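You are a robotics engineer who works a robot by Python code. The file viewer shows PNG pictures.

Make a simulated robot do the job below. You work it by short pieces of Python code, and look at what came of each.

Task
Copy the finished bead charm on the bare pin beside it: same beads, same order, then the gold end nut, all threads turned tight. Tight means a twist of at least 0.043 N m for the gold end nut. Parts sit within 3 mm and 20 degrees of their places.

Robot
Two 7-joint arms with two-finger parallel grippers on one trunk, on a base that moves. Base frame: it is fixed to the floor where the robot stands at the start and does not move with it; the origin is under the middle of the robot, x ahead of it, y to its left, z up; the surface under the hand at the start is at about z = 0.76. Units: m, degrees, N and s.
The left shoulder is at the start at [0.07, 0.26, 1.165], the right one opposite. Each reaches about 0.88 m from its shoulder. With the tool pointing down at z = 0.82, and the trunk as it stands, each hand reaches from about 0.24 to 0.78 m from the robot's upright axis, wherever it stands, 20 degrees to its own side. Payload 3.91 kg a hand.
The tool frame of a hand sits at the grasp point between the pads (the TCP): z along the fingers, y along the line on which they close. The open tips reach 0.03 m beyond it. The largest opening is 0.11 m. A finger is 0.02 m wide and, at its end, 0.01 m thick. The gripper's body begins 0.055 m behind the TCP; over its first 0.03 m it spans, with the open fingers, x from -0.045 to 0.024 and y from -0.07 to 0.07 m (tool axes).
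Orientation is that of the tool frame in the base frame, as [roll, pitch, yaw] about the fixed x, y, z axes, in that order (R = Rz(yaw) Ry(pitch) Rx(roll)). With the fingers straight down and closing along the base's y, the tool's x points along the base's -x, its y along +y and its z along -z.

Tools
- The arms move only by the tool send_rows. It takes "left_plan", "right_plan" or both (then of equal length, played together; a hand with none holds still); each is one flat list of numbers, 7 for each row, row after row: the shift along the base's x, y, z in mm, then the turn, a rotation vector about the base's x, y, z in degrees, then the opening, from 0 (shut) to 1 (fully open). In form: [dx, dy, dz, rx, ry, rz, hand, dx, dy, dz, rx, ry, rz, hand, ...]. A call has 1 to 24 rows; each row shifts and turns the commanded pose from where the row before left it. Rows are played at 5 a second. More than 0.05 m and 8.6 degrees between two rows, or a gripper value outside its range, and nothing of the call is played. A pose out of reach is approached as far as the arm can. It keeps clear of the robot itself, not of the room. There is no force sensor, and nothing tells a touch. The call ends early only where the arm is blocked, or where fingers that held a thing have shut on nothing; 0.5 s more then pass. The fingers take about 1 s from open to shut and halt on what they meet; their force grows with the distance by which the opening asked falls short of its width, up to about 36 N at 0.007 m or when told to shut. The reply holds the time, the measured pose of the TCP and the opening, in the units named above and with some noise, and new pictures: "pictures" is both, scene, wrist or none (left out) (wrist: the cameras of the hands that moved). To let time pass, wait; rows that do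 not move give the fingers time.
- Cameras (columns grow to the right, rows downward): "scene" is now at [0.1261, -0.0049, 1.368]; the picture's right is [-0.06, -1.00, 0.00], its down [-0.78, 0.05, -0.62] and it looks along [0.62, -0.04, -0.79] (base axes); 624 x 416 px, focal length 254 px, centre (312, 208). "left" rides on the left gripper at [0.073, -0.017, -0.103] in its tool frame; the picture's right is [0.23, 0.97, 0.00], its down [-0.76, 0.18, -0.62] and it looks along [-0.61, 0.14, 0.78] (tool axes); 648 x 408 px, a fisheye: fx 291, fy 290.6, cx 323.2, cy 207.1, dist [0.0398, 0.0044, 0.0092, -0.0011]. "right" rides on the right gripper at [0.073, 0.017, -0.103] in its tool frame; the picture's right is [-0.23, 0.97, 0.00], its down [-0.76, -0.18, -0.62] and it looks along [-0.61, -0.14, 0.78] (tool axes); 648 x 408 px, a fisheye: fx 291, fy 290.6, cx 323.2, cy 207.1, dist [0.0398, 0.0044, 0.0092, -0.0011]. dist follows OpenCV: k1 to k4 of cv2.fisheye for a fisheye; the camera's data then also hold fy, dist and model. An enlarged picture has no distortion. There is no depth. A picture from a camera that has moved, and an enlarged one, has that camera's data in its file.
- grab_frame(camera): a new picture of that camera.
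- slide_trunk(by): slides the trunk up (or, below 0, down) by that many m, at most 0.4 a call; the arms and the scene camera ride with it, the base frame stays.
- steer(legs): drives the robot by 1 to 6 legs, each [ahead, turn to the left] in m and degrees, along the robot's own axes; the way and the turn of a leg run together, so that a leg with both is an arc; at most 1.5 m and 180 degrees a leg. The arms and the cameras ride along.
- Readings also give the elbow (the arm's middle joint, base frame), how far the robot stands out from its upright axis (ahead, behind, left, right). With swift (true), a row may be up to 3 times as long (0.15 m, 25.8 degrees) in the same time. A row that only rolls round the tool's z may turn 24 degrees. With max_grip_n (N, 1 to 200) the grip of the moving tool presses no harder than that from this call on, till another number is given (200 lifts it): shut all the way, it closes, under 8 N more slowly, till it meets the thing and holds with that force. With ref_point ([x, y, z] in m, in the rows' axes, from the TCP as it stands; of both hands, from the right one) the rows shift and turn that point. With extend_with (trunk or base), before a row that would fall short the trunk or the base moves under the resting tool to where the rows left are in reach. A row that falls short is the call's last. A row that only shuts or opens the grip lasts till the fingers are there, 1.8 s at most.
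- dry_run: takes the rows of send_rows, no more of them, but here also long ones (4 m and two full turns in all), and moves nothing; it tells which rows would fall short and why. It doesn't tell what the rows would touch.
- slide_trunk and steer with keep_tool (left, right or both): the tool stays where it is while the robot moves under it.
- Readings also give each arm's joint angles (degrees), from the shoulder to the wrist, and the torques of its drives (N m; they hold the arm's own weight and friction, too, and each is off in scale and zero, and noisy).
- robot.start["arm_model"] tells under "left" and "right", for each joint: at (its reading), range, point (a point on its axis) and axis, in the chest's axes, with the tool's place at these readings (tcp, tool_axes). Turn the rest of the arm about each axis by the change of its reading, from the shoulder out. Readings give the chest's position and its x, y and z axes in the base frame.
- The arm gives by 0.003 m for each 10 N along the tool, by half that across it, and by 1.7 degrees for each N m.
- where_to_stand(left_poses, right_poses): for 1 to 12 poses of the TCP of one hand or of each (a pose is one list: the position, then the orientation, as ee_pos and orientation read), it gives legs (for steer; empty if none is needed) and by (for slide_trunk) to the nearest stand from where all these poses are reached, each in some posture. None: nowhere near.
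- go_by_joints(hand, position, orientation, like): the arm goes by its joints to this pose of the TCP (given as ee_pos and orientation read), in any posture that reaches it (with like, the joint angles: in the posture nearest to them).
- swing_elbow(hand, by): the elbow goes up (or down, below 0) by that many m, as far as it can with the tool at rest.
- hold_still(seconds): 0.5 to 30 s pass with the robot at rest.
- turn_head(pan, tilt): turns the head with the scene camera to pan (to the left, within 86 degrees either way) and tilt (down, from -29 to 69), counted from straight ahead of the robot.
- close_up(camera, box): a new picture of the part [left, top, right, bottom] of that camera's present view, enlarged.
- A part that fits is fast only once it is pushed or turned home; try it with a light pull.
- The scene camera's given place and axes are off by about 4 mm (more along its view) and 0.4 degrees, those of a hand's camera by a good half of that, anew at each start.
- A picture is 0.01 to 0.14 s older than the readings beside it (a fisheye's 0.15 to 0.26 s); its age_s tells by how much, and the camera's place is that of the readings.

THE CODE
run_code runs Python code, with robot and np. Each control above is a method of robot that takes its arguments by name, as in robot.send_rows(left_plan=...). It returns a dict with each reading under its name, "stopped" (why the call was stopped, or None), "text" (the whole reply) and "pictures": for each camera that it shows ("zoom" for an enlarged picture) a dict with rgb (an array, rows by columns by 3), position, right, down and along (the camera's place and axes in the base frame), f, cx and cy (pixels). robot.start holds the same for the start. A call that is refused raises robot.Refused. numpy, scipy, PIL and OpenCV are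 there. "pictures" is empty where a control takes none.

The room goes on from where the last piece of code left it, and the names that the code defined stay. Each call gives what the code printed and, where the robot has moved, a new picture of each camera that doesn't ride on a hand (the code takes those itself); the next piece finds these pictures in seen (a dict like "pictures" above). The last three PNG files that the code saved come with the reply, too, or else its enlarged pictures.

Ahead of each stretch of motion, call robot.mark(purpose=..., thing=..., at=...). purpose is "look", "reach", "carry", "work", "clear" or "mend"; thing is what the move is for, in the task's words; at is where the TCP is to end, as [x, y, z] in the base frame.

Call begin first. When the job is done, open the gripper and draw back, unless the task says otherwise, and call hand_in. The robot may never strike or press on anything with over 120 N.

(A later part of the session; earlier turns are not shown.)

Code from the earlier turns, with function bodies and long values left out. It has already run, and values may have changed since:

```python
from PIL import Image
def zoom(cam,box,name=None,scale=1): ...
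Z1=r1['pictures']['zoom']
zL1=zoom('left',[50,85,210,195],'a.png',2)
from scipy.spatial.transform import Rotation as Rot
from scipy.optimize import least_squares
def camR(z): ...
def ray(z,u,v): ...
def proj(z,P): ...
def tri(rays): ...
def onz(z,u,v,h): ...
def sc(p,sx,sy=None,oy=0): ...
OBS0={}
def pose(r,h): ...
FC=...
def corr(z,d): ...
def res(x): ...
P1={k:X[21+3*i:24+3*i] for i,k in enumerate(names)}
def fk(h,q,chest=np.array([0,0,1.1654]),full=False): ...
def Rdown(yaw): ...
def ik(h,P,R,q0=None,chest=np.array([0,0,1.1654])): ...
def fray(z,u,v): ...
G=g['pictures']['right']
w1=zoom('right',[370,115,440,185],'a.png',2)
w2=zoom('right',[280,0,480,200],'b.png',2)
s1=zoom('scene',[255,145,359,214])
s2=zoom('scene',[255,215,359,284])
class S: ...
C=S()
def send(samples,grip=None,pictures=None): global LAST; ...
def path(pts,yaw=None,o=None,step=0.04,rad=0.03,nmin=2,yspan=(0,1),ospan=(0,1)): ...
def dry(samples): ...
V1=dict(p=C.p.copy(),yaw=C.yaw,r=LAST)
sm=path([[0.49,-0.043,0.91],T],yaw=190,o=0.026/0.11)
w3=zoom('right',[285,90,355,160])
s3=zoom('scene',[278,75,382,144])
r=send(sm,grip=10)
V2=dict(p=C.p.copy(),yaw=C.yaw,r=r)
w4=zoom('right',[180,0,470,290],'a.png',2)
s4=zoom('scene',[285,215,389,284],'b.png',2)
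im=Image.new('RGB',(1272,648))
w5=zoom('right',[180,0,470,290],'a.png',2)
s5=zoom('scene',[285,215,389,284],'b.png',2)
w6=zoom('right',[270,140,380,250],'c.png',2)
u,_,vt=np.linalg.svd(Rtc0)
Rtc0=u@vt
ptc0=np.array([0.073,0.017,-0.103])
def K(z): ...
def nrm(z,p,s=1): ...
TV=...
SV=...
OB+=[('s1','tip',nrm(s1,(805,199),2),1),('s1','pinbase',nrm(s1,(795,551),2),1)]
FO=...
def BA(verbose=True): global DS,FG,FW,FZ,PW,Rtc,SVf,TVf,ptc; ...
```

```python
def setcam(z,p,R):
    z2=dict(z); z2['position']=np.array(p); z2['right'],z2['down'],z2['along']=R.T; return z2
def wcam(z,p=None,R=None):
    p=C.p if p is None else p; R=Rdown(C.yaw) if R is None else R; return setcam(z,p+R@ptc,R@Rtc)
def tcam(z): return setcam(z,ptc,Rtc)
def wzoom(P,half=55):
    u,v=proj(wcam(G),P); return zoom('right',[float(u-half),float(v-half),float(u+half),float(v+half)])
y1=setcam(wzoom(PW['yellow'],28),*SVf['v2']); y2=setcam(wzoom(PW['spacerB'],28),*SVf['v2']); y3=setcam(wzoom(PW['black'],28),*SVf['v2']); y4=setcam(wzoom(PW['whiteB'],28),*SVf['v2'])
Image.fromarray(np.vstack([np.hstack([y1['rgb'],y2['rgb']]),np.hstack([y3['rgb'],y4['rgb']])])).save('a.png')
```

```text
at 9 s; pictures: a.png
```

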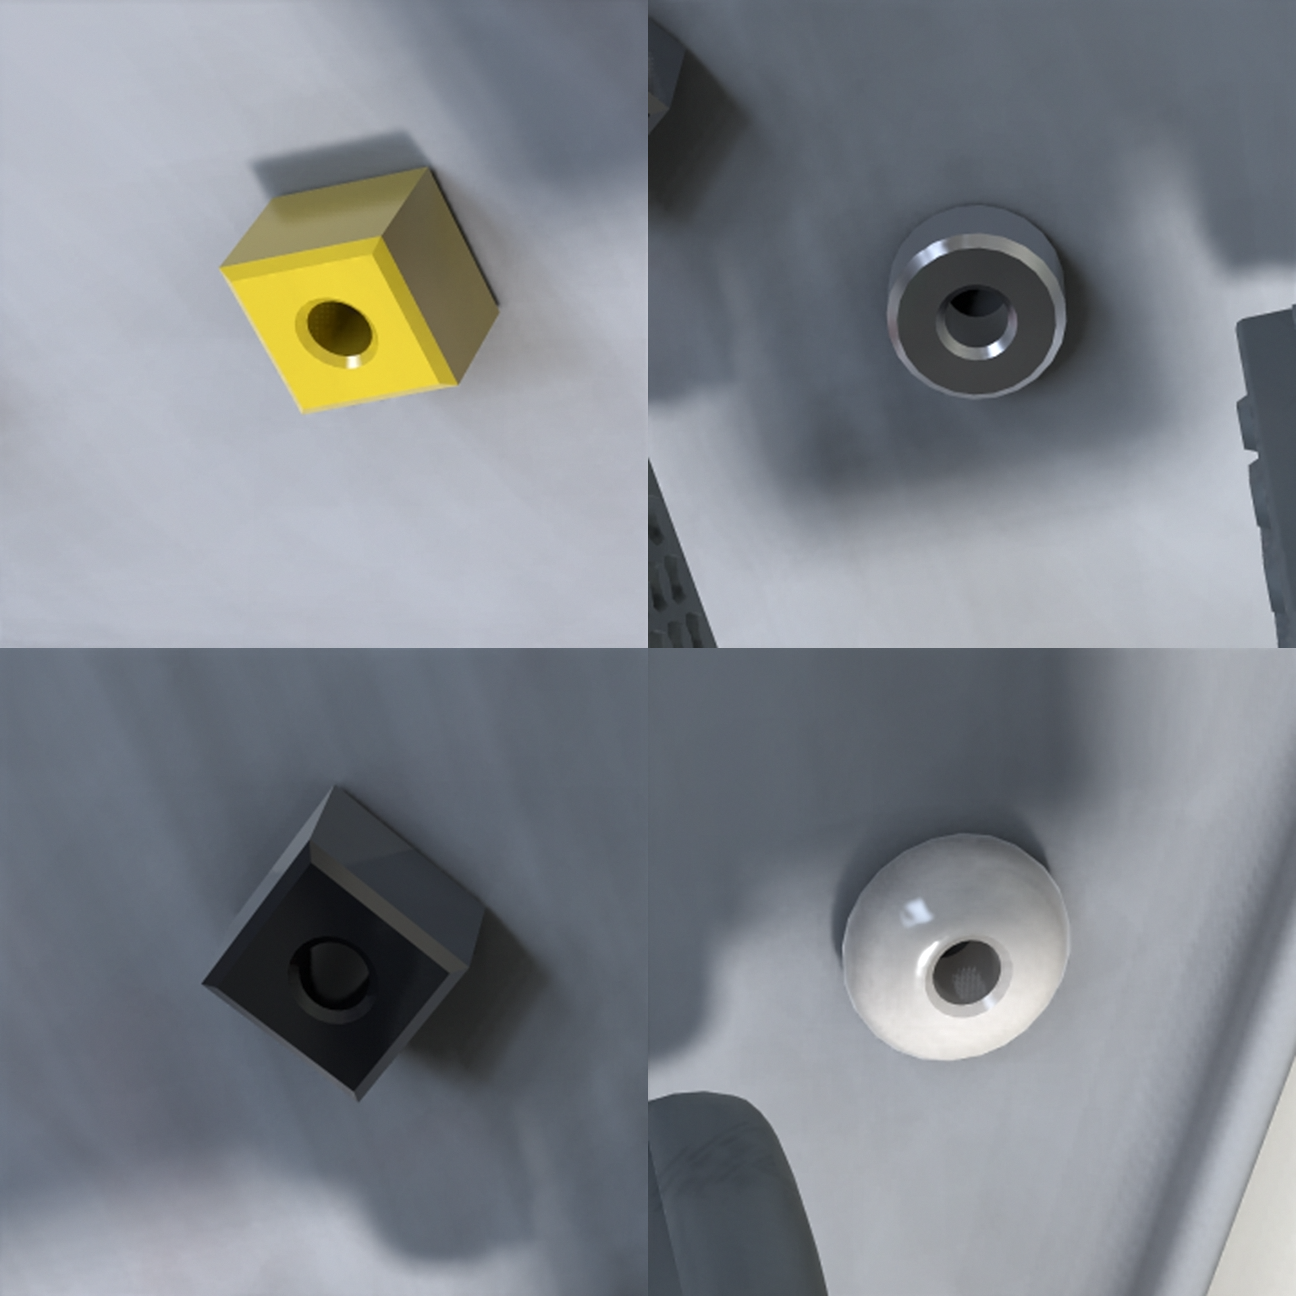

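```python
def hgt(z,uv,P):
    o,d=ray(z,*uv); t=((P[:2]-o[:2])@d[:2])/(d[:2]@d[:2]); return (o+t*d)[2]
def ang(a,b): return np.degrees(np.arctan2(b[1]-a[1],b[0]-a[0]))
zt=PW['yellow'][2]-.0003
cs=[onz(y1,*p,zt) for p in [(220,267),(382,236),(458,384),(303,413)]]
print([round(np.linalg.norm(cs[i]-cs[i-1])*1000,2) for i in range(4)],[round(ang(cs[i-1],cs[i])%90,1) for i in range(4)],np.mean(cs,0),onz(y1,339.5,328,PW['yellow'][2]))
print('bottom edge z',hgt(y1,(273,198),cs[0]),hgt(y1,(428,167),cs[1]),hgt(y1,(499,310),cs[2]),zt)
for nm,a,b in (('spacer',(887,315),(1066,315)),('chamfer',(936,322),(1017,322)),('hole',(945,316),(1009,316))):
    print(nm,np.linalg.norm(onz(y2,a[0]-648,a[1],.772)-onz(y2,b[0]-648,b[1],.772))*1000)
S2=setcam(s2,*SVf['s1']);S1=setcam(s1,*SVf['s1']);W1=setcam(w1,*SVf['v1']);W2=setcam(w2,*SVf['v1'])
def poly(z,pts,h,mod,s=2,oy=0):
    c=[onz(z,*sc(p,s,s,oy),h) for p in pts]; return [round(np.linalg.norm(c[i]-c[i-1])*1000,1) for i in range(1,len(c))],[round(ang(c[i-1],c[i])%mod,1) for i in range(1,len(c))],np.mean(c[1:],0)
print('blue',poly(S2,[(402,1325),(455,1315),(461,1359),(408,1369),(402,1325)],.777,90,2,832))
print('purple',poly(W2,[(926,289),(957,308),(951,356),(915,381),(884,360),(890,314),(926,289)],.773,60))
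print('sample nut centre',tri([ray(W1,*sc((791,1125),2)),ray(S1,*sc((336,139),2))]))
print('sample blue',poly(W1,[(502,805),(582,668),(728,710)],.875,90))
print('sample yellow',poly(W1,[(386,535),(456,404),(591,441)],.831,90))
print('sample purple',poly(W1,[(417,527),(517,456),(622,492)],.843,60))
print('sample nut',poly(W1,[(663,1027),(753,967),(851,996)],.915,60))
print('stand',poly(W2,[(95,855),(145,656),(788,879)],.792,90))
print('nut',poly(S2,[(254,1292),(253,1316),(282,1328),(311,1314),(309,1288)],.7755,60,2,832))
```

```text
[np.float64(11.98), np.float64(11.97), np.float64(11.93), np.float64(11.94)] [np.float64(8.3), np.float64(7.9), np.float64(8.1), np.float64(8.2)] [0.4631 0.0252 0.777 ] [0.4632 0.0252 0.7773]
bottom edge z 0.7667072375560708 0.7666095619160126 0.7664542632056576 0.7769672260529126
spacer 12.299858981218263
chamfer 5.57679239221631
hole 4.39895125110531
blue ([np.float64(11.8), np.float64(11.0), np.float64(11.7), np.float64(11.0)], [np.float64(11.5), np.float64(8.9), np.float64(11.3), np.float64(9.6)], array([0.461, 0.072, 0.777]))
purple ([np.float64(9.1), np.float64(9.5), np.float64(8.8), np.float64(9.6), np.float64(9.1), np.float64(8.6)], [np.float64(15.4), np.float64(17.1), np.float64(13.6), np.float64(12.8), np.float64(15.1), np.float64(12.6)], array([0.5502, 0.1264, 0.773 ]))
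sample nut centre (array([0.696 , 0.0949, 0.9229]), [np.float64(0.5674961594706899), np.float64(0.5674961594706972)])
sample blue ([np.float64(11.7), np.float64(11.7)], [np.float64(79.3), np.float64(82.1)], array([0.6896, 0.0956, 0.875 ]))
sample yellow ([np.float64(11.8), np.float64(11.7)], [np.float64(79.8), np.float64(83.3)], array([0.689 , 0.0953, 0.831 ]))
sample purple ([np.float64(9.0), np.float64(9.1)], [np.float64(19.8), np.float64(19.8)], array([0.6877, 0.0959, 0.843 ]))
sample nut ([np.float64(6.8), np.float64(7.2)], [np.float64(20.9), np.float64(21.1)], array([0.6901, 0.096 , 0.915 ]))
stand ([np.float64(54.2), np.float64(187.3)], [np.float64(80.8), np.float64(80.6)], array([0.6596, 0.0445, 0.792 ]))
nut ([np.float64(6.0), np.float64(7.3), np.float64(7.0), np.float64(6.6)], [np.float64(2.5), np.float64(5.1), np.float64(59.0), np.float64(7.7)], array([0.4698, 0.104 , 0.7755]))
at 9 s; pictures: none, as the robot has not moved
```

```python
FLOOR=0.7658
off=TVf['v2'][0]-C.p; print(off)
T=np.r_[PW['spacerB'][:2],FLOOR+0.0294]-off
robot.mark(purpose='reach',thing='silver spacer bead',at=[float(v) for v in T])
r=send(path([T],o=0.022/0.11,step=0.012))
r=send([(C.p,C.yaw,0.0)])
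BOX=[270,130,380,240]
def szoom(P,half=26):
    sc_=corr(seen['scene'],DS); u,v=proj(sc_,P); return corr(zoom('scene',[float(u-half),float(v-half*2/3),float(u+half),float(v+half*2/3)]),DS)
def show(ims,name='a.png'):
    H=max(i.shape[0] for i in ims); W=sum(i.shape[1] for i in ims); o=np.zeros((H,W,3),np.uint8); x=0
    for i in ims: o[:i.shape[0],x:x+i.shape[1]]=i; x+=i.shape[1]
    Image.fromarray(o).save(name)
w=zoom('right',BOX); s_=szoom(PW['spacerB']); show([w['rgb'],s_['rgb']]); print(r['right_joint torques'])
```

```text
[-0.0007  0.0002 -0.0005]
t 9.7 cmd [ 0.4704 -0.0471  0.7957] 190.0 err mm [-2.   0.3 -0.4] deg [-0.03  0.2  -0.1 ] gap 0.0232 stop None chest z 1.1618
t 11.1 cmd [ 0.4704 -0.0471  0.7957] 190.0 err mm [-0.7 -0.7 -0.1] deg [-0.03  0.2  -0.1 ] gap 0.0121 stop None chest z 1.1617
[18.3, 2.22, 6.23, 0.57, -0.2, -0.05, -0.11]
at 11 s; pictures: scene, a.png
```

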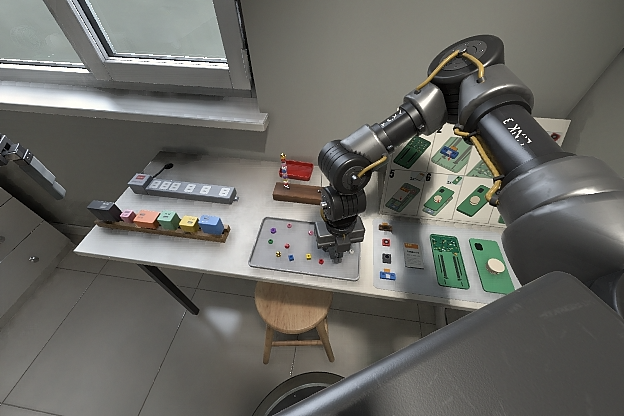

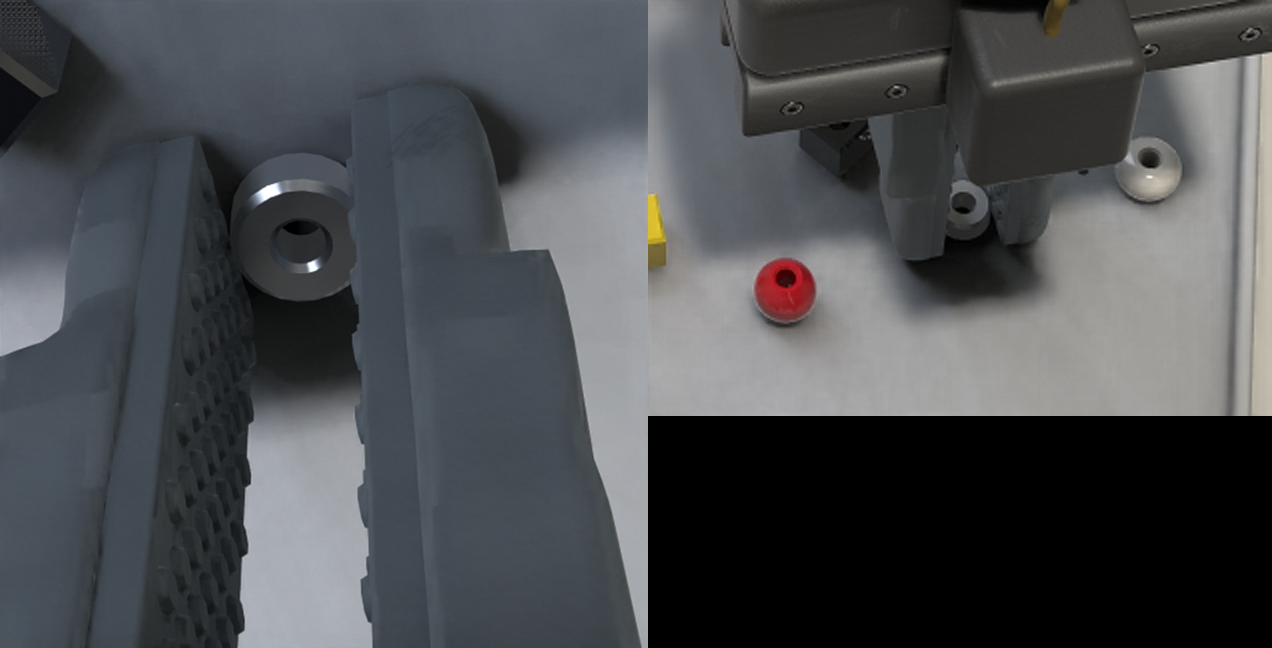

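```python
print('hole in tool',onz(tcam(w),301.5,246,0.0234))
wg=w; w7=zoom('right',[180,0,470,290]); V3=dict(p=C.p.copy(),yaw=C.yaw,r=r)
H=np.array([0.6780,-0.0141,0.9635])
robot.mark(purpose='carry',thing='silver spacer bead',at=[0.678,-0.014,0.915])
sm=path([C.p+[0,0,0.06],[0.62,-0.02,0.975],[H[0],H[1],0.978],H],yaw=172,rad=0.04,yspan=(.1,.9)); print(len(sm),dry(sm))
r=send(sm); print(r['right_joint angles'])
BOX=[270,120,380,230]
w=zoom('right',BOX); g=robot.grab_frame(camera='scene'); seen['scene']=g['pictures']['scene']; s_=szoom(PW['tip']+[0,0,.008]); show([w['rgb'],s_['rgb']])
w8=zoom('right',[180,0,470,290],'b.png',2)
Image.fromarray(w7['rgb']).resize((1296,1296),Image.LANCZOS).save('c.png')
print(proj(wcam(w),PW['tip']),proj(s_,PW['tip']))
```

```text
hole in tool [-0.0004  0.0001  0.0234]
10 every row is in reach
t 13.7 cmd [ 0.678  -0.0141  0.9635] 172.0 err mm [0.2 1.1 0.9] deg [-0.  0. -0.] gap 0.0121 stop None chest z 1.1665
[112.3, 21.7, -126.0, 75.3, -68.5, 26.8, -7.7]
[302.1965 190.3936] [311.445  235.6753]
at 14 s; pictures: scene, a.png, b.png, c.png
```

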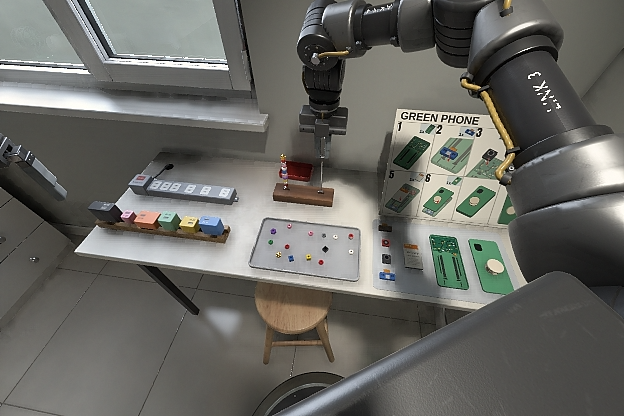

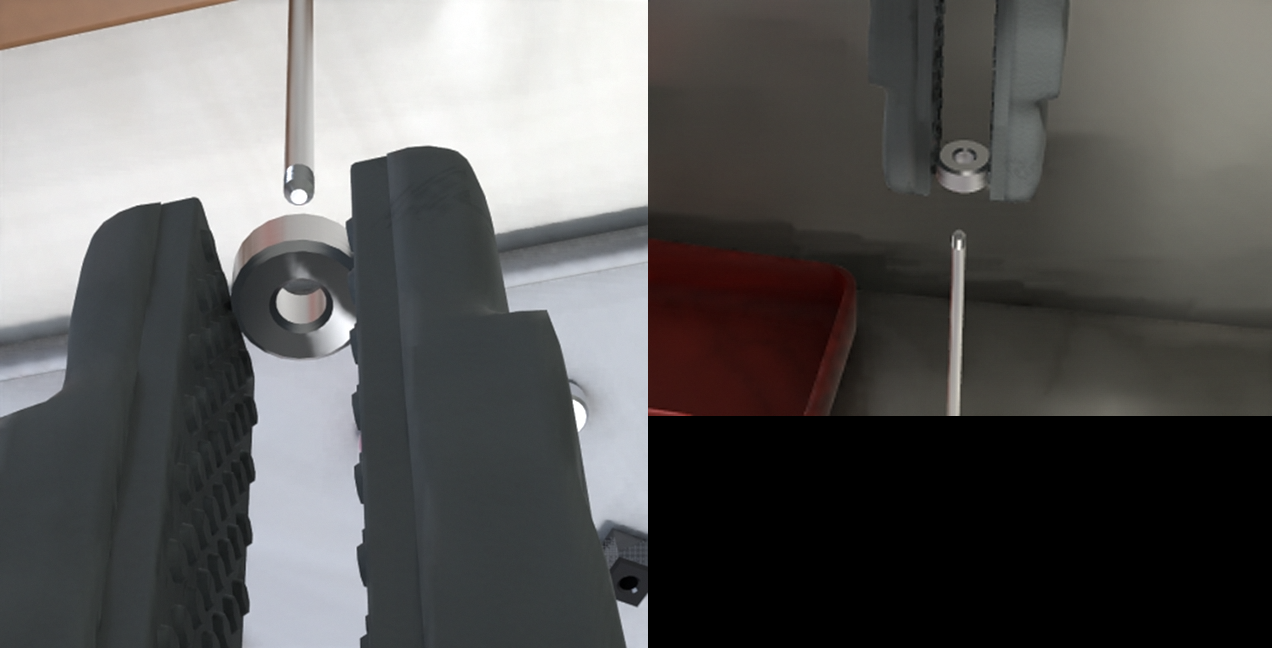

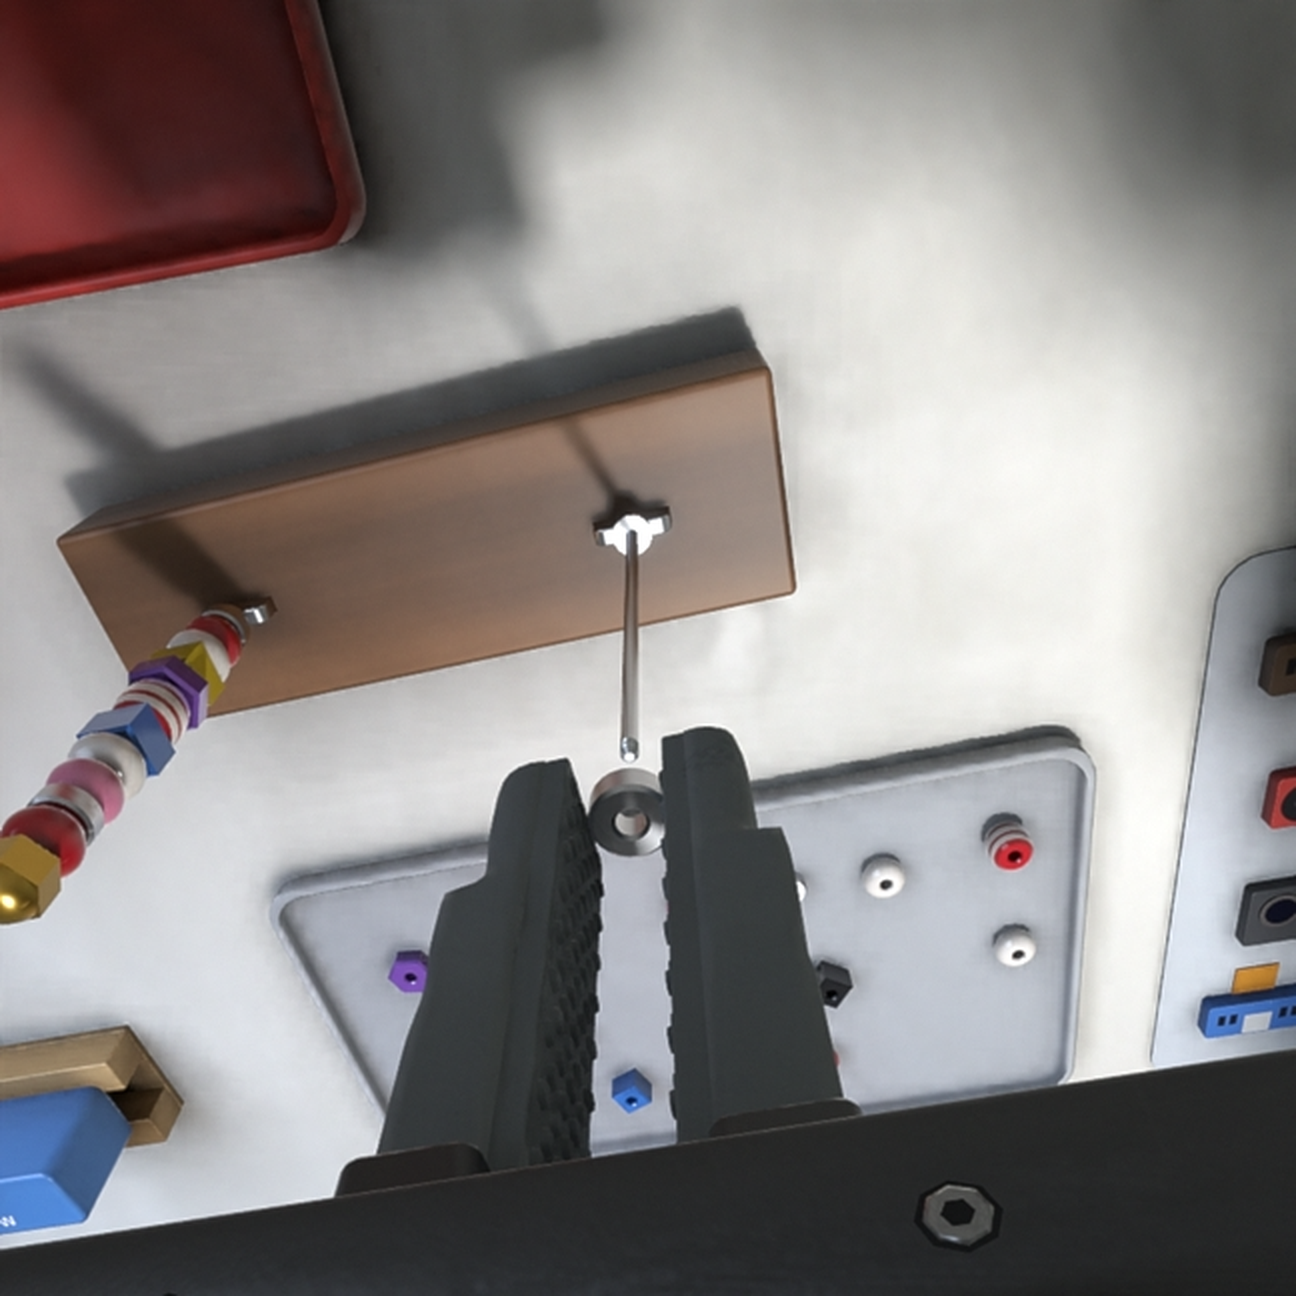

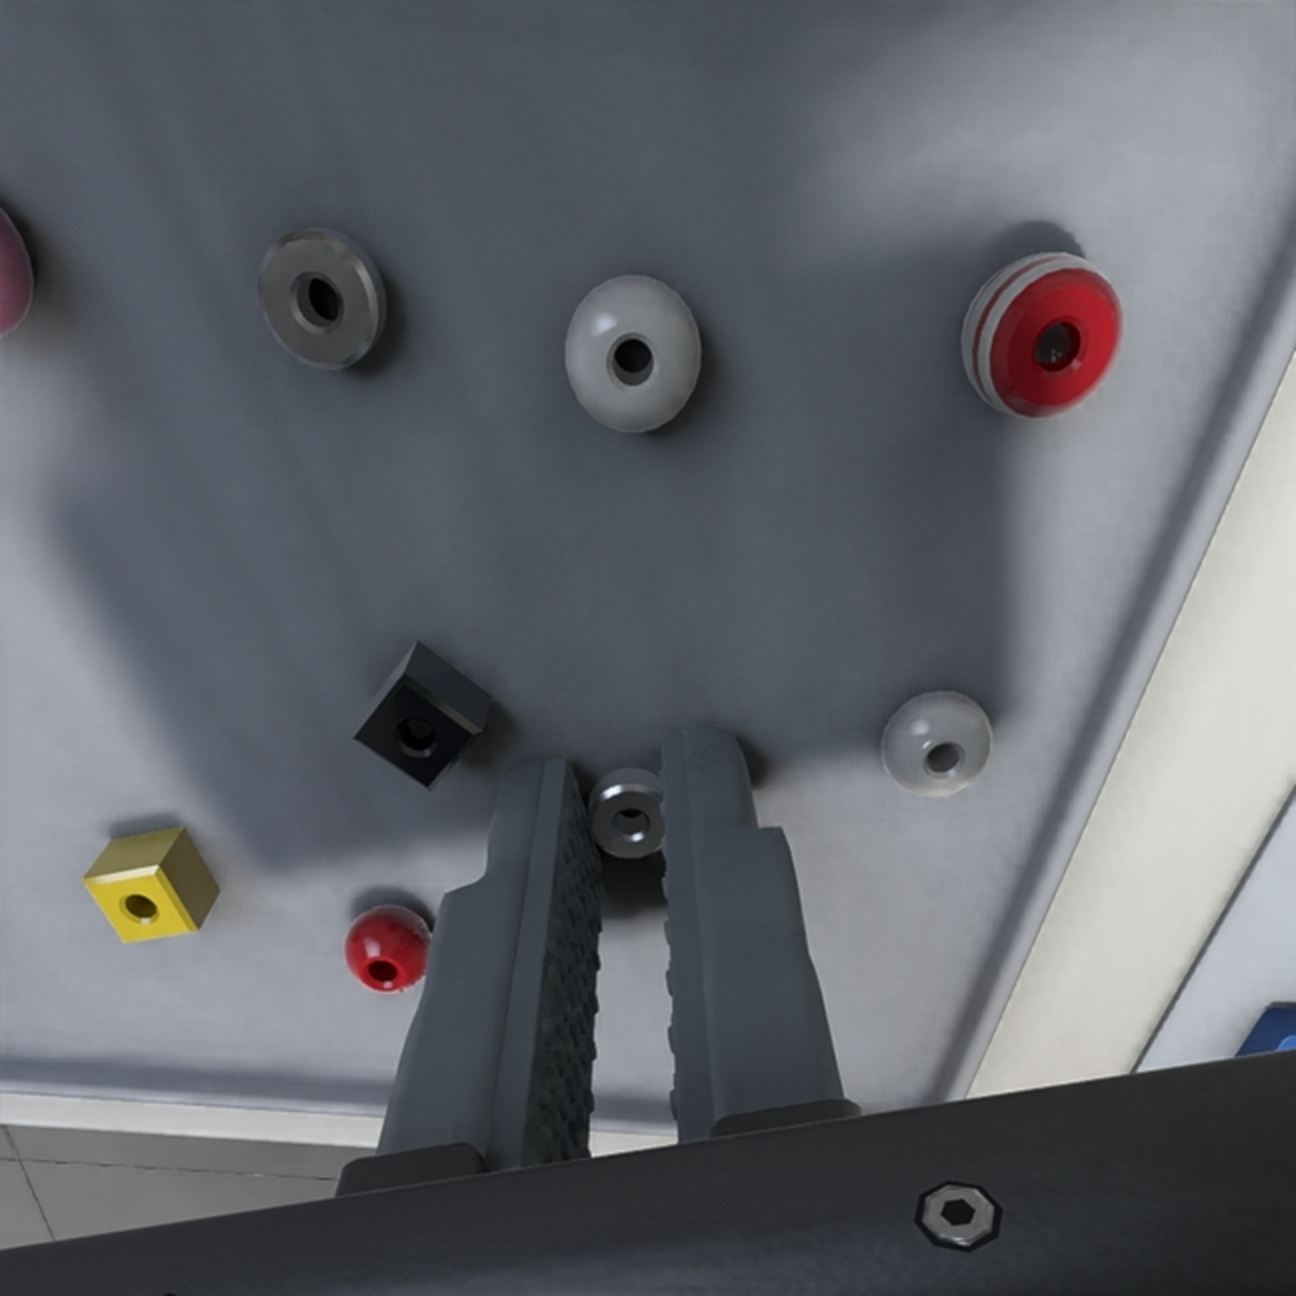

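```python
V4=dict(p=C.p.copy(),yaw=C.yaw,r=r)
TV['v3']=(V3['p']+[-.0004,0,-.0002],pose(V3['r'],'right')[1]); TV['v4']=(V4['p'],pose(r,'right')[1])
SV['s4']=(g['pictures']['scene']['position'],camR(g['pictures']['scene']))
for k,p in dict(spacerA=(317,299),whiteA=(632,361),stripe=(1059,345),black=(417,737),whiteB=(944,759),spacerB=(631,823),yellow=(140,907),redB=(382,971)).items(): OB.append(('v3',k,nrm(w7,p,2),.8))
for k,p in dict(whiteA=(885.5,884),stripe=(1014,856),black=(832,993),whiteB=(1018,954),blue=(631,1100),purple=(410,977),pinbase=(632,535)).items(): OB.append(('v4',k,nrm(w8,p,2),.7))
OB+=[('v4','tip2',nrm(w,(299,197)),.7),('s4','tip2',nrm(s_,(959-648,232.7)),.7),('v4','b4',nrm(w,(301.3,305)),.7),('s4','b4',nrm(s_,(964.5-648,156.3)),.7)]
P1['tip2']=P1['tip'];P1['b4']=P1['tip']+[0,0,.02]
FO+=[('v4','v4',1,-1,.0121,nrm(w,(197,197)),2),('v4','v4',1,1,.0121,nrm(w,(351,163)),2),('s4','v4',-1,1,.0121,nrm(s_,(990-648,201)),1.5),('s4','v4',-1,-1,.0121,nrm(s_,(930-648,195)),1.5)]
BA()
print('bead-tip mm',(PW['b4']-PW['tip2'])*1000)
p,R=TVf['v4'];print('bead in tool',R.T@(PW['b4']-p),'tip in tool',R.T@(PW['tip2']-p),'tool-cmd',p-C.p, TVf['v3'][0]-V3['p'])
```

```text
cost 25.805970910803993 196
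mount [0.6238 1.2661 1.5161] [-0.1552  0.0679  0.083 ] [0.2785 0.2394 1.3568]
scene [-0.9914 -1.8805  2.7838] [ 0.3877 -0.2467 -0.0766]
finger 0.009621129700624042 0.027872068911075618 0.0008313914565961756 [0.0001 0.0014 0.0001] {'a': np.float64(0.03431688761594337), 'b': np.float64(0.03215967345243382)}
v0 [-0.04  0.25 -0.05] [-0.01  0.02 -0.03]
v1 [ 0.13 -0.09 -0.2 ] [-0.02 -0.02 -0.01]
v2 [-0.27 -0.08 -0.16] [ 0.   -0.01  0.06]
v3 [ 0.09  0.32 -0.27] [ 0.   -0.01 -0.04]
v4 [ 0.06 -0.27  0.63] [-0.    0.08  0.02]
s0 [-0.03 -0.06 -0.36] [ 0.02 -0.01  0.01]
s1 [ 0.08 -0.2   0.04] [-0.   -0.01 -0.  ]
s2 [-0.    0.03  0.5 ] [ 0.    0.01 -0.  ]
l0 [-2.6  -0.26 -1.76] [-0.   -0.01 -0.18]
s4 [-0.11  0.12 -0.  ] [-0.01 -0.   -0.  ]
b4 [ 0.6776 -0.0144  0.9407] [0.0005 0.0004 0.0015]
black [ 0.4879 -0.0204  0.7775] [0.0004 0.0003 0.0015]
blue [0.4609 0.0714 0.7774] [0.0004 0.0004 0.0015]
green [0.5126 0.1303 0.7777] [0.0005 0.0005 0.0015]
pinbase [ 0.6778 -0.014   0.8033] [0.0004 0.0004 0.0016]
pinkrond [0.5407 0.0187 0.7746] [0.0004 0.0004 0.0015]
pinkround [0.5656 0.0809 0.7776] [0.0004 0.0004 0.0015]
purple [0.5501 0.1261 0.7736] [0.0004 0.0005 0.0015]
redA [0.4974 0.0839 0.7773] [0.0004 0.0004 0.0015]
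redB [ 0.4489 -0.0072  0.7772] [0.0004 0.0004 0.0015]
spacerA [ 0.5349 -0.0182  0.7718] [0.0004 0.0003 0.0015]
spacerB [ 0.4698 -0.047   0.772 ] [0.0004 0.0003 0.0015]
stripe [ 0.5274 -0.0936  0.7795] [0.0003 0.0003 0.0015]
tip [ 0.6773 -0.0141  0.9186] [0.0005 0.0004 0.0015]
tip2 [ 0.677  -0.0138  0.9194] [0.0005 0.0004 0.0015]
whiteA [ 0.5279 -0.0507  0.7745] [0.0003 0.0003 0.0015]
whiteB [ 0.4788 -0.0895  0.7745] [0.0004 0.0003 0.0015]
yellow [0.4632 0.0253 0.7774] [0.0004 0.0004 0.0015]
bead-tip mm [ 0.5548 -0.5557 21.3433]
bead in tool [-0.0004  0.      0.0234] tip in tool [-0.001  -0.0004  0.0448] tool-cmd [ 0.0001 -0.0003  0.0006] [-0.0003  0.0003 -0.0005]
at 14 s; pictures: none, as the robot has not moved
```

```python
TIPZ=0.9194
PINCMD=np.array([0.67745,-0.01355])   # command that centres a bead held at tool (-0.4,0)
def look(name='a.png',P=None):
    global w,s_
    w=zoom('right',BOX); g=robot.grab_frame(camera='scene'); seen['scene']=g['pictures']['scene']; s_=szoom(PW['tip']+[0,0,.008] if P is None else P); show([w['rgb'],s_['rgb']],name)
z0=C.p[2]
r=send([(np.r_[PINCMD,z],172,0.0) for z in (z0-.005,z0-.010,z0-.014,z0-.017,z0-.020)])
look(); print(r['right_joint torques'])
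```

```text
t 14.9 cmd [ 0.6774 -0.0135  0.9435] 172 err mm [0.9 0.4 1.2] deg [-0.  0. -0.] gap 0.0121 stop None chest z 1.1665
[23.01, 0.94, 6.01, -2.2, -0.05, -0.08, -0.04]
at 15 s; pictures: scene, a.png
```

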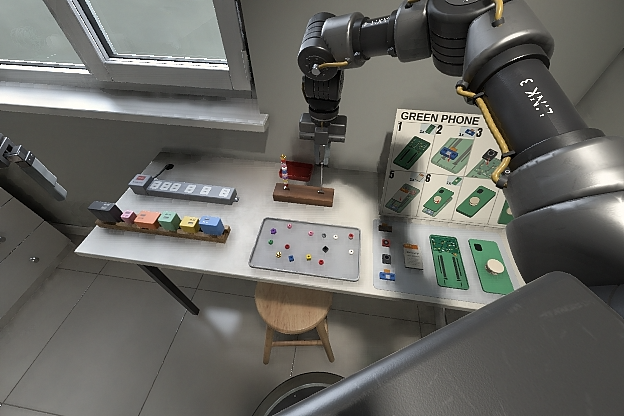

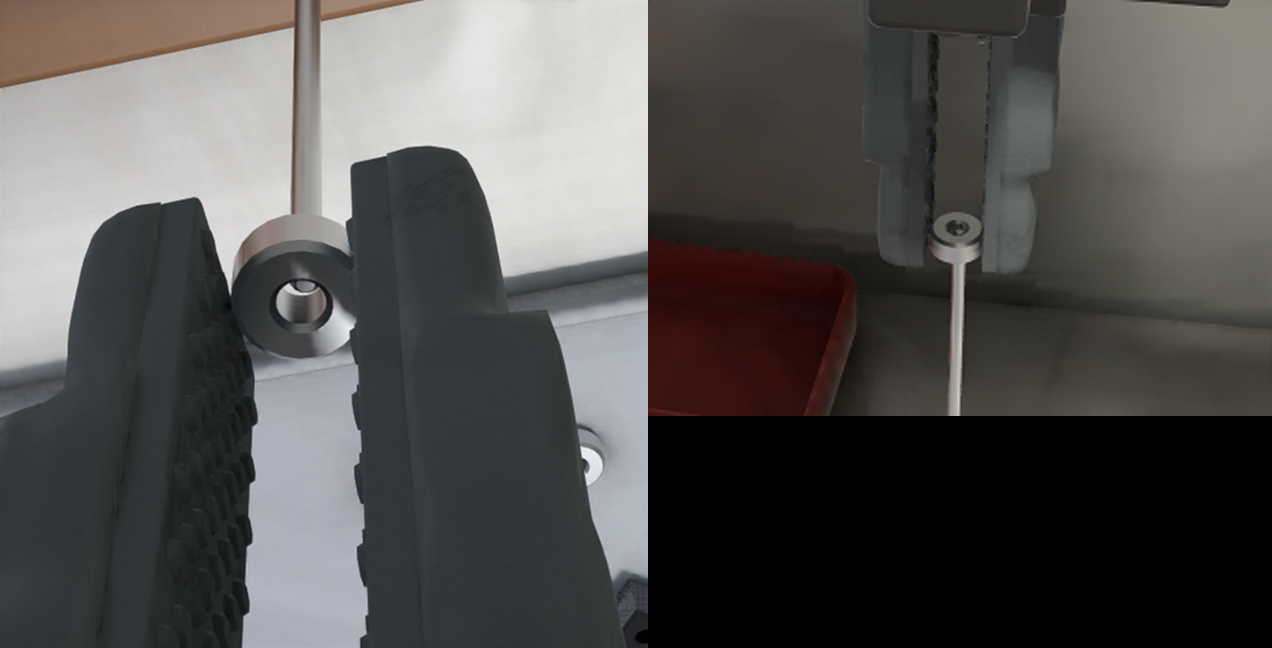

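```python
print('tip in tool',onz(tcam(w),305,285,0.0248))
PINCMD=np.array([0.6778,-0.01388])
z0=C.p[2]
r=send([(np.r_[PINCMD,z],172,0.0) for z in (z0-.004,z0-.011,z0-.018,z0-.022)])
look('a.png'); print(r['right_joint torques'])
robot.mark(purpose='clear',thing='silver spacer bead',at=[float(v) for v in C.p])
r=send([(C.p,172,0.024/0.11)])
look('b.png',P=np.array([.678,-.014,.82]))
```

```text
tip in tool [0.0007 0.0006 0.0248]
t 16.1 cmd [ 0.6778 -0.0139  0.9215] 172 err mm [ 0.1  1.1 -0.5] deg [ 0.1  -0.01 -0.  ] gap 0.0121 stop None chest z 1.1665
[22.95, 1.86, 5.78, -2.86, -0.12, -0.08, -0.04]
t 16.7 cmd [ 0.6778 -0.0139  0.9215] 172 err mm [ 0.2  1.2 -0.7] deg [ 0.1  -0.01 -0.  ] gap 0.0238 stop None chest z 1.1665
at 17 s; pictures: scene, a.png, b.png
```

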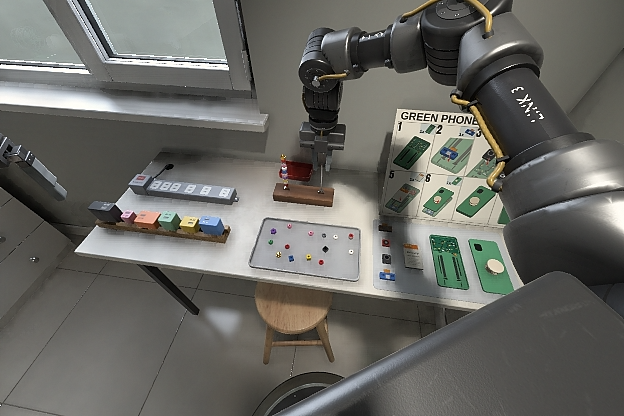

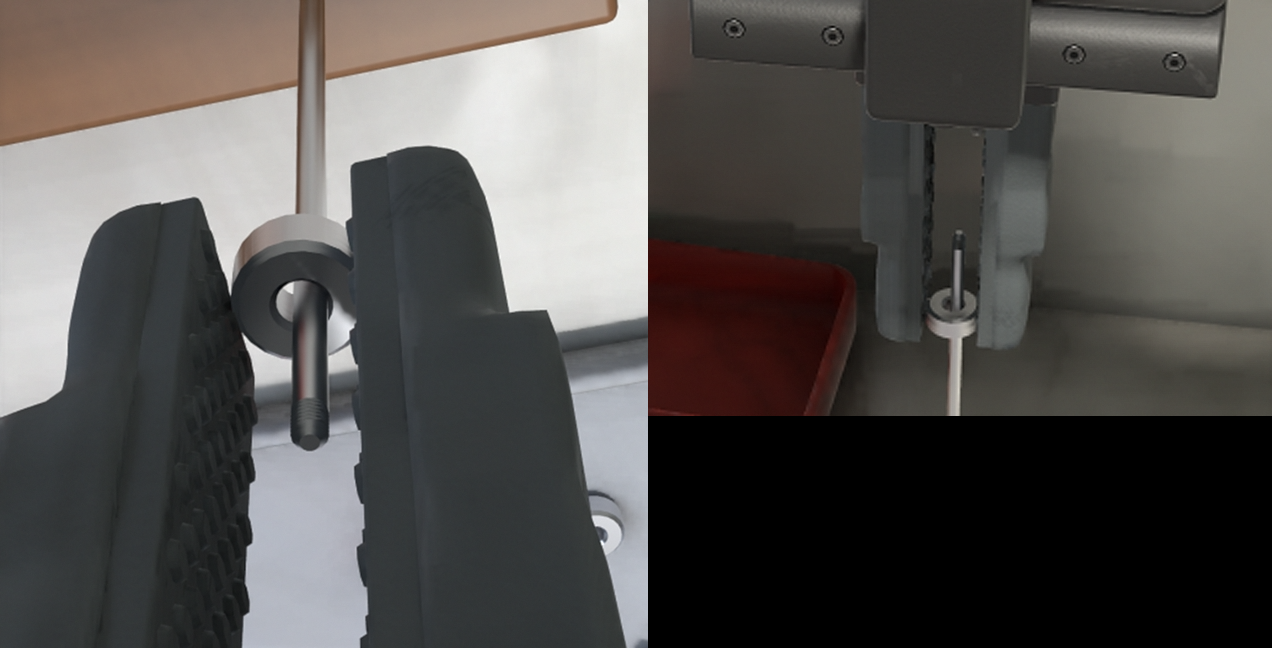

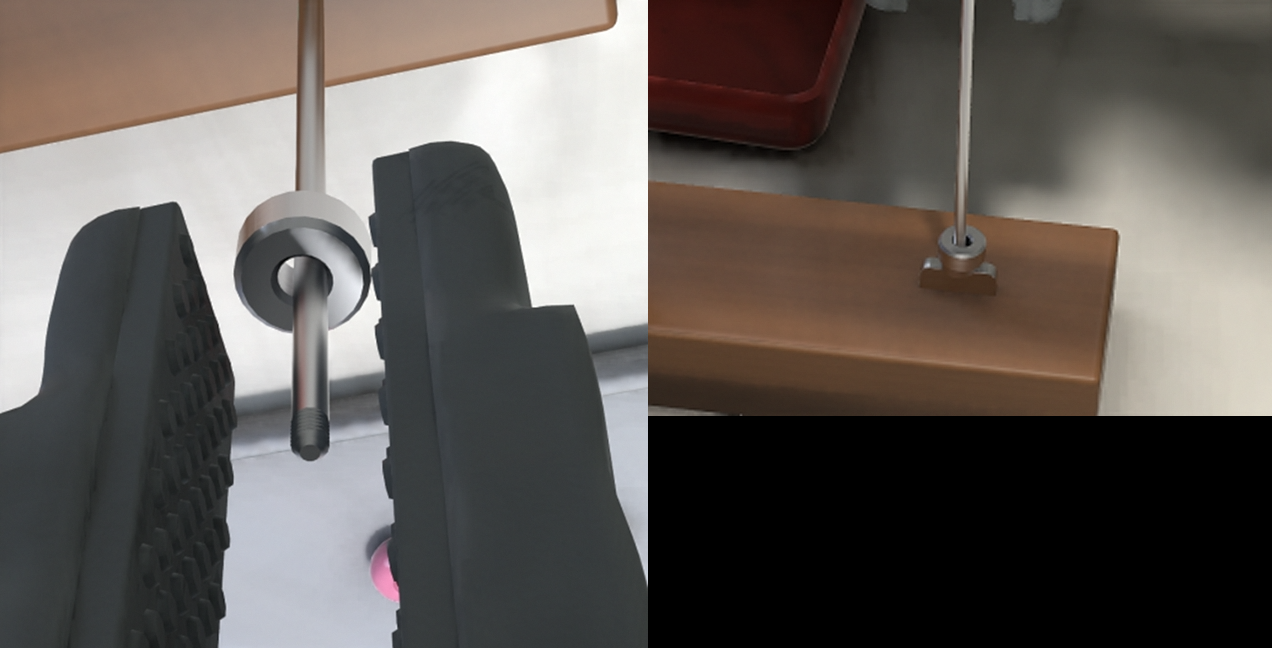

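```python
import time
def fresh():
    g=robot.grab_frame(camera='scene'); time.sleep(0.3); g=robot.grab_frame(camera='scene'); seen['scene']=g['pictures']['scene']
def look(name='a.png',P=None):
    global w,s_
    fresh(); s_=szoom(PW['tip']+[0,0,.008] if P is None else P); w=zoom('right',BOX); show([w['rgb'],s_['rgb']],name)
OFF=np.array([-0.0004,0.0002,-0.0005])
def reach(k,thing,yaw,gap=0.024,dz=0):
    T=np.r_[PW[k][:2],FLOOR+0.0295+dz]-OFF
    robot.mark(purpose='reach',thing=thing,at=[float(v) for v in T])
    up=np.r_[C.p[:2],0.972]; d=T[:2]-up[:2]; d/=np.linalg.norm(d)
    sm=path([up,np.r_[up[:2]+d*0.05,0.965],T+[0,0,0.06],T+[0,0,0.010]],yaw=yaw,o=gap/0.11,rad=0.02,yspan=(.2,.8),ospan=(0,.2))
    sm+=[(T+[0,0,.003],yaw,gap/.11),(T,yaw,gap/.11)]
    return send(sm)
r=reach('redB','red round bead',195)
look(P=PW['redB'])
print(proj(tcam(w),[0,0,0.0294-0.0114]))
```

```text
t 19.6 cmd [ 0.4493 -0.0074  0.7958] 195 err mm [-0.3 -0.3 -1.4] deg [-0.1  -0.03 -0.4 ] gap 0.0238 stop None chest z 1.1644
[299.4883 334.201 ]
at 20 s; pictures: scene, a.png
```

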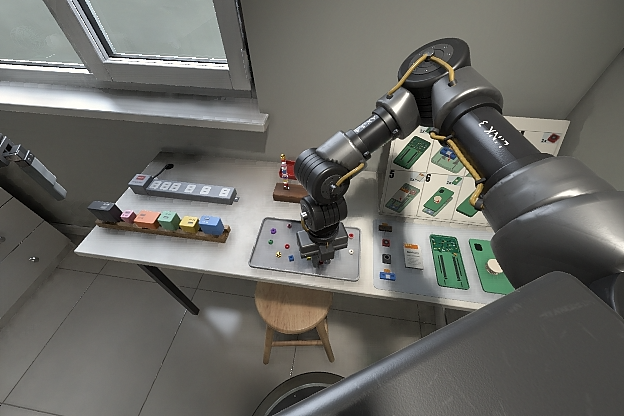

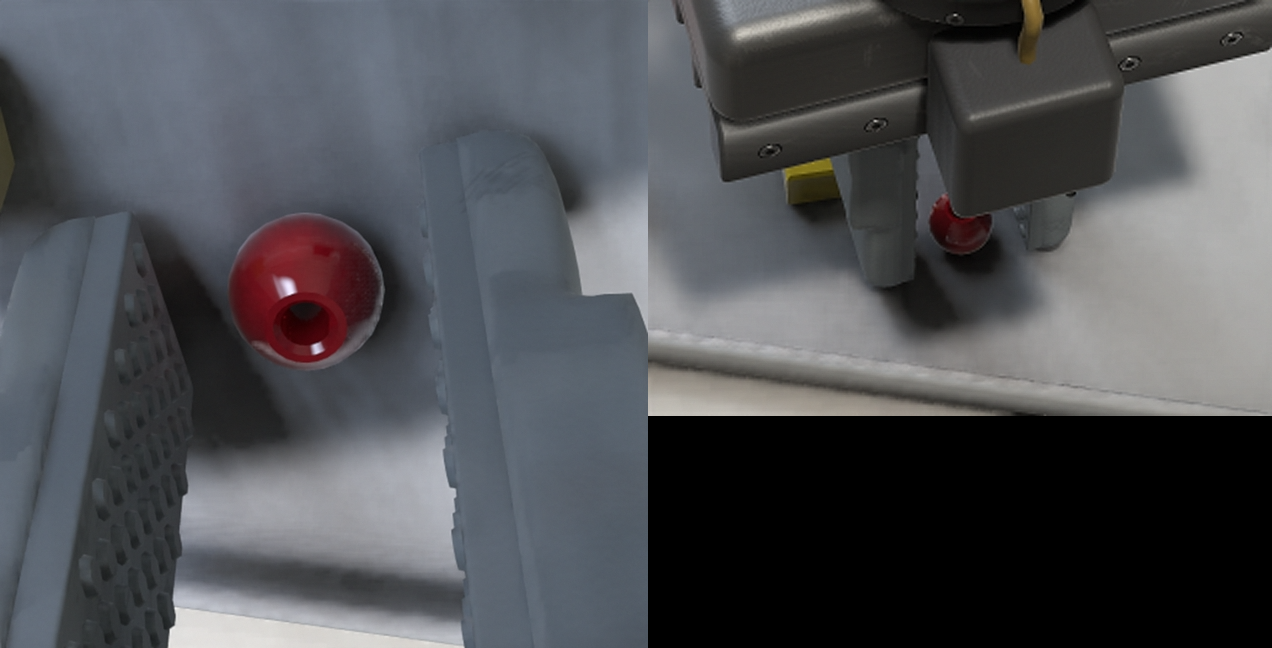

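```python
def grasp(uv,ztool,name='b.png',fix=True):
    q=onz(tcam(w),*uv,ztool); print('part in tool mm',q*1000)
    sm=[]
    if fix and abs(q[1])>0.0005: sm=[(C.p+Rdown(C.yaw)@np.array([q[0]*.7,q[1],0]),C.yaw,C.o)]
    p=sm[0][0] if sm else C.p
    r=send(sm+[(p,C.yaw,0.0)])
    look(name,P=C.p-[0,0,.022]); return r
def carry(thing,yaw=172,xy=(0.6775,-0.0141),z=0.9635):
    robot.mark(purpose='carry',thing=thing,at=[0.678,-0.014,0.922])
    H=np.r_[xy,z]; d=H[:2]-C.p[:2]; d/=np.linalg.norm(d)
    sm=path([C.p+[0,0,0.06],np.r_[H[:2]-d*.055,z+.008],H+[0,0,.010],H],yaw=yaw,rad=0.04,yspan=(.1,.9))
    return send(sm)
r=grasp((305,323),0.018)
if 0.011<r['right_finger_gap']<0.015:
    r=carry('red round bead'); look()
```

```text
part in tool mm [ 0.9806  0.7165 18.    ]
t 20.9 cmd [ 0.4502 -0.008   0.7958] 195 err mm [-0.1  0.3 -0.8] deg [-0.19 -0.05 -0.1 ] gap 0.0131 stop None chest z 1.1644
t 23.5 cmd [ 0.6775 -0.0141  0.9635] 172.0 err mm [1.2 0.9 0.2] deg [ 0.  -0.   0.2] gap 0.013 stop None chest z 1.1655
at 23 s; pictures: scene, b.png, a.png
```

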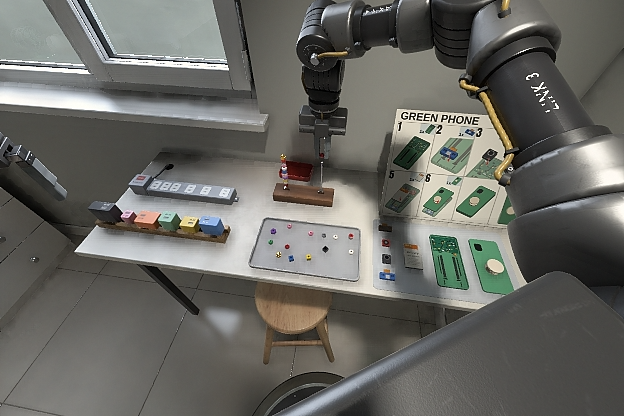

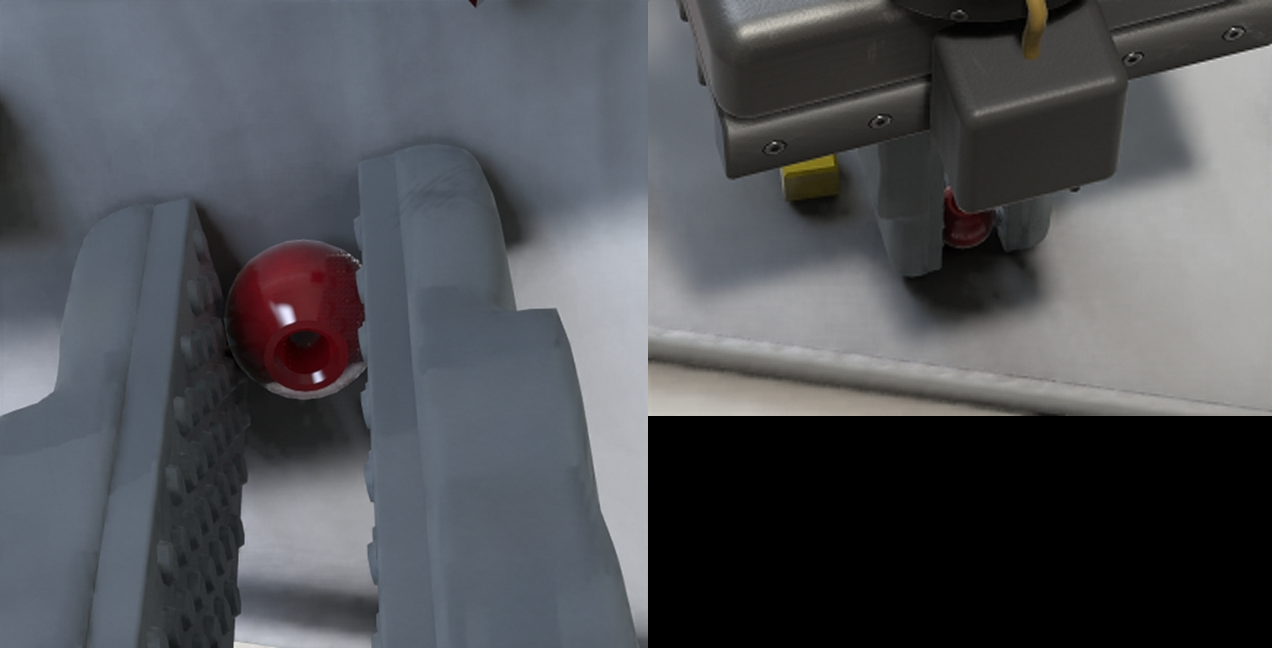

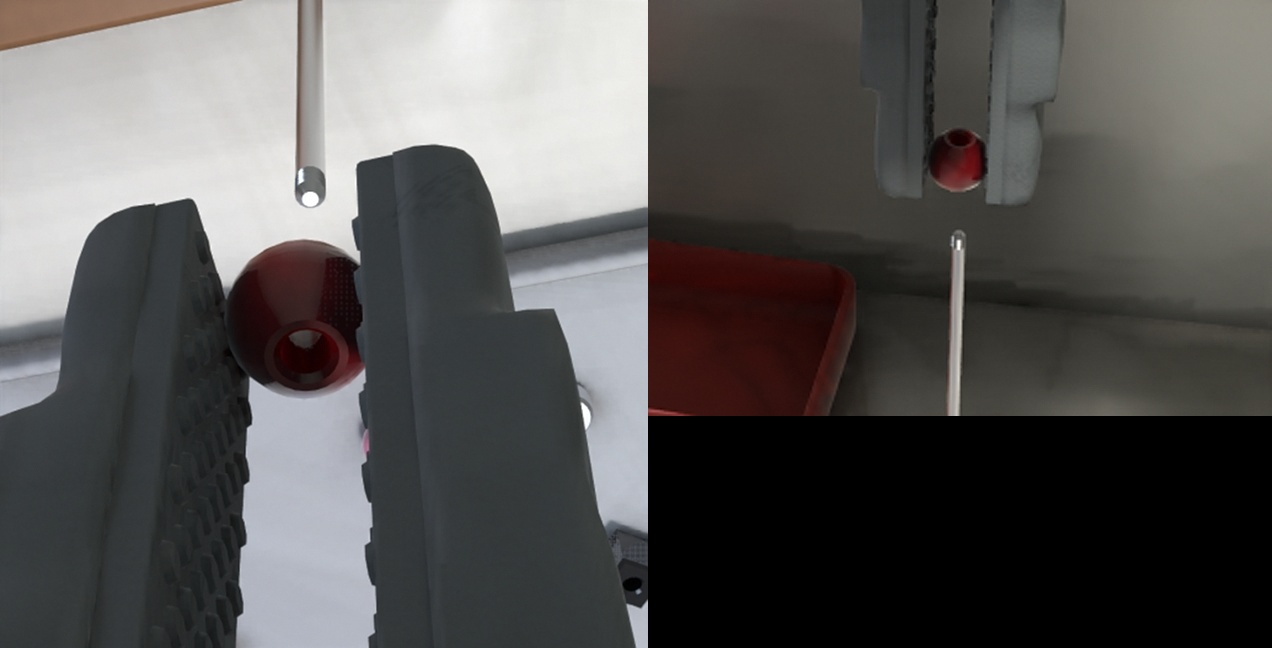

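```python
TIP=PW['tip2'].copy()
def anchored(z,uv):
    o,d=ray(z,*uv); e=(TIP-o)-d*((TIP-o)@d); z2=dict(z); z2['position']=o+e; return z2
def offs(tw,ts,bw,bs):
    W=anchored(wcam(w),tw); Sx=anchored(s_,(ts[0]-648,ts[1]))
    ow,dw=ray(W,*bw); P,e=tri([(ow,dw),ray(Sx,bs[0]-648,bs[1])]); P=ow+dw*((P-ow)@dw)
    print('part-tip mm',np.round((P-TIP)*1000,2),'ray miss',round(2*e[0],2),'wrist shift',np.round((W['position']-wcam(w)['position'])*1000,2)); return P-TIP
d1=offs((310.5,199),(959,232.7),(306.5,358),(958.3,138))
d2=offs((310.5,199),(959,232.7),(306,319),(958.3,161))
```

```text
part-tip mm [-0.55  0.6  27.16] ray miss 0.35 wrist shift [ 0.71  0.87 -0.18]
part-tip mm [-0.56  0.66 20.86] ray miss 0.11 wrist shift [ 0.71  0.87 -0.18]
at 23 s; pictures: none, as the robot has not moved
```

```python
def thread(d,zend=0.926,bias=(0,-0.0002)):
    xy=C.p[:2]-d[:2]+np.array(bias); z0=C.p[2]
    zs=[z0-.004,z0-.009,z0-.013,z0-.017,z0-.023,z0-.030,zend+.002,zend]
    r=send([(np.r_[xy,z],C.yaw,0.0) for z in zs]); print(r['right_joint torques']); look(); return r
r=thread(d2)
```

```text
t 25.4 cmd [ 0.6781 -0.015   0.926 ] 172.0 err mm [-0.7  1.6 -0.3] deg [ 0.  -0.   0.2] gap 0.013 stop None chest z 1.1655
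[22.55, 1.09, 6.24, -2.15, -0.05, -0.01, -0.06]
at 25 s; pictures: scene, a.png
```

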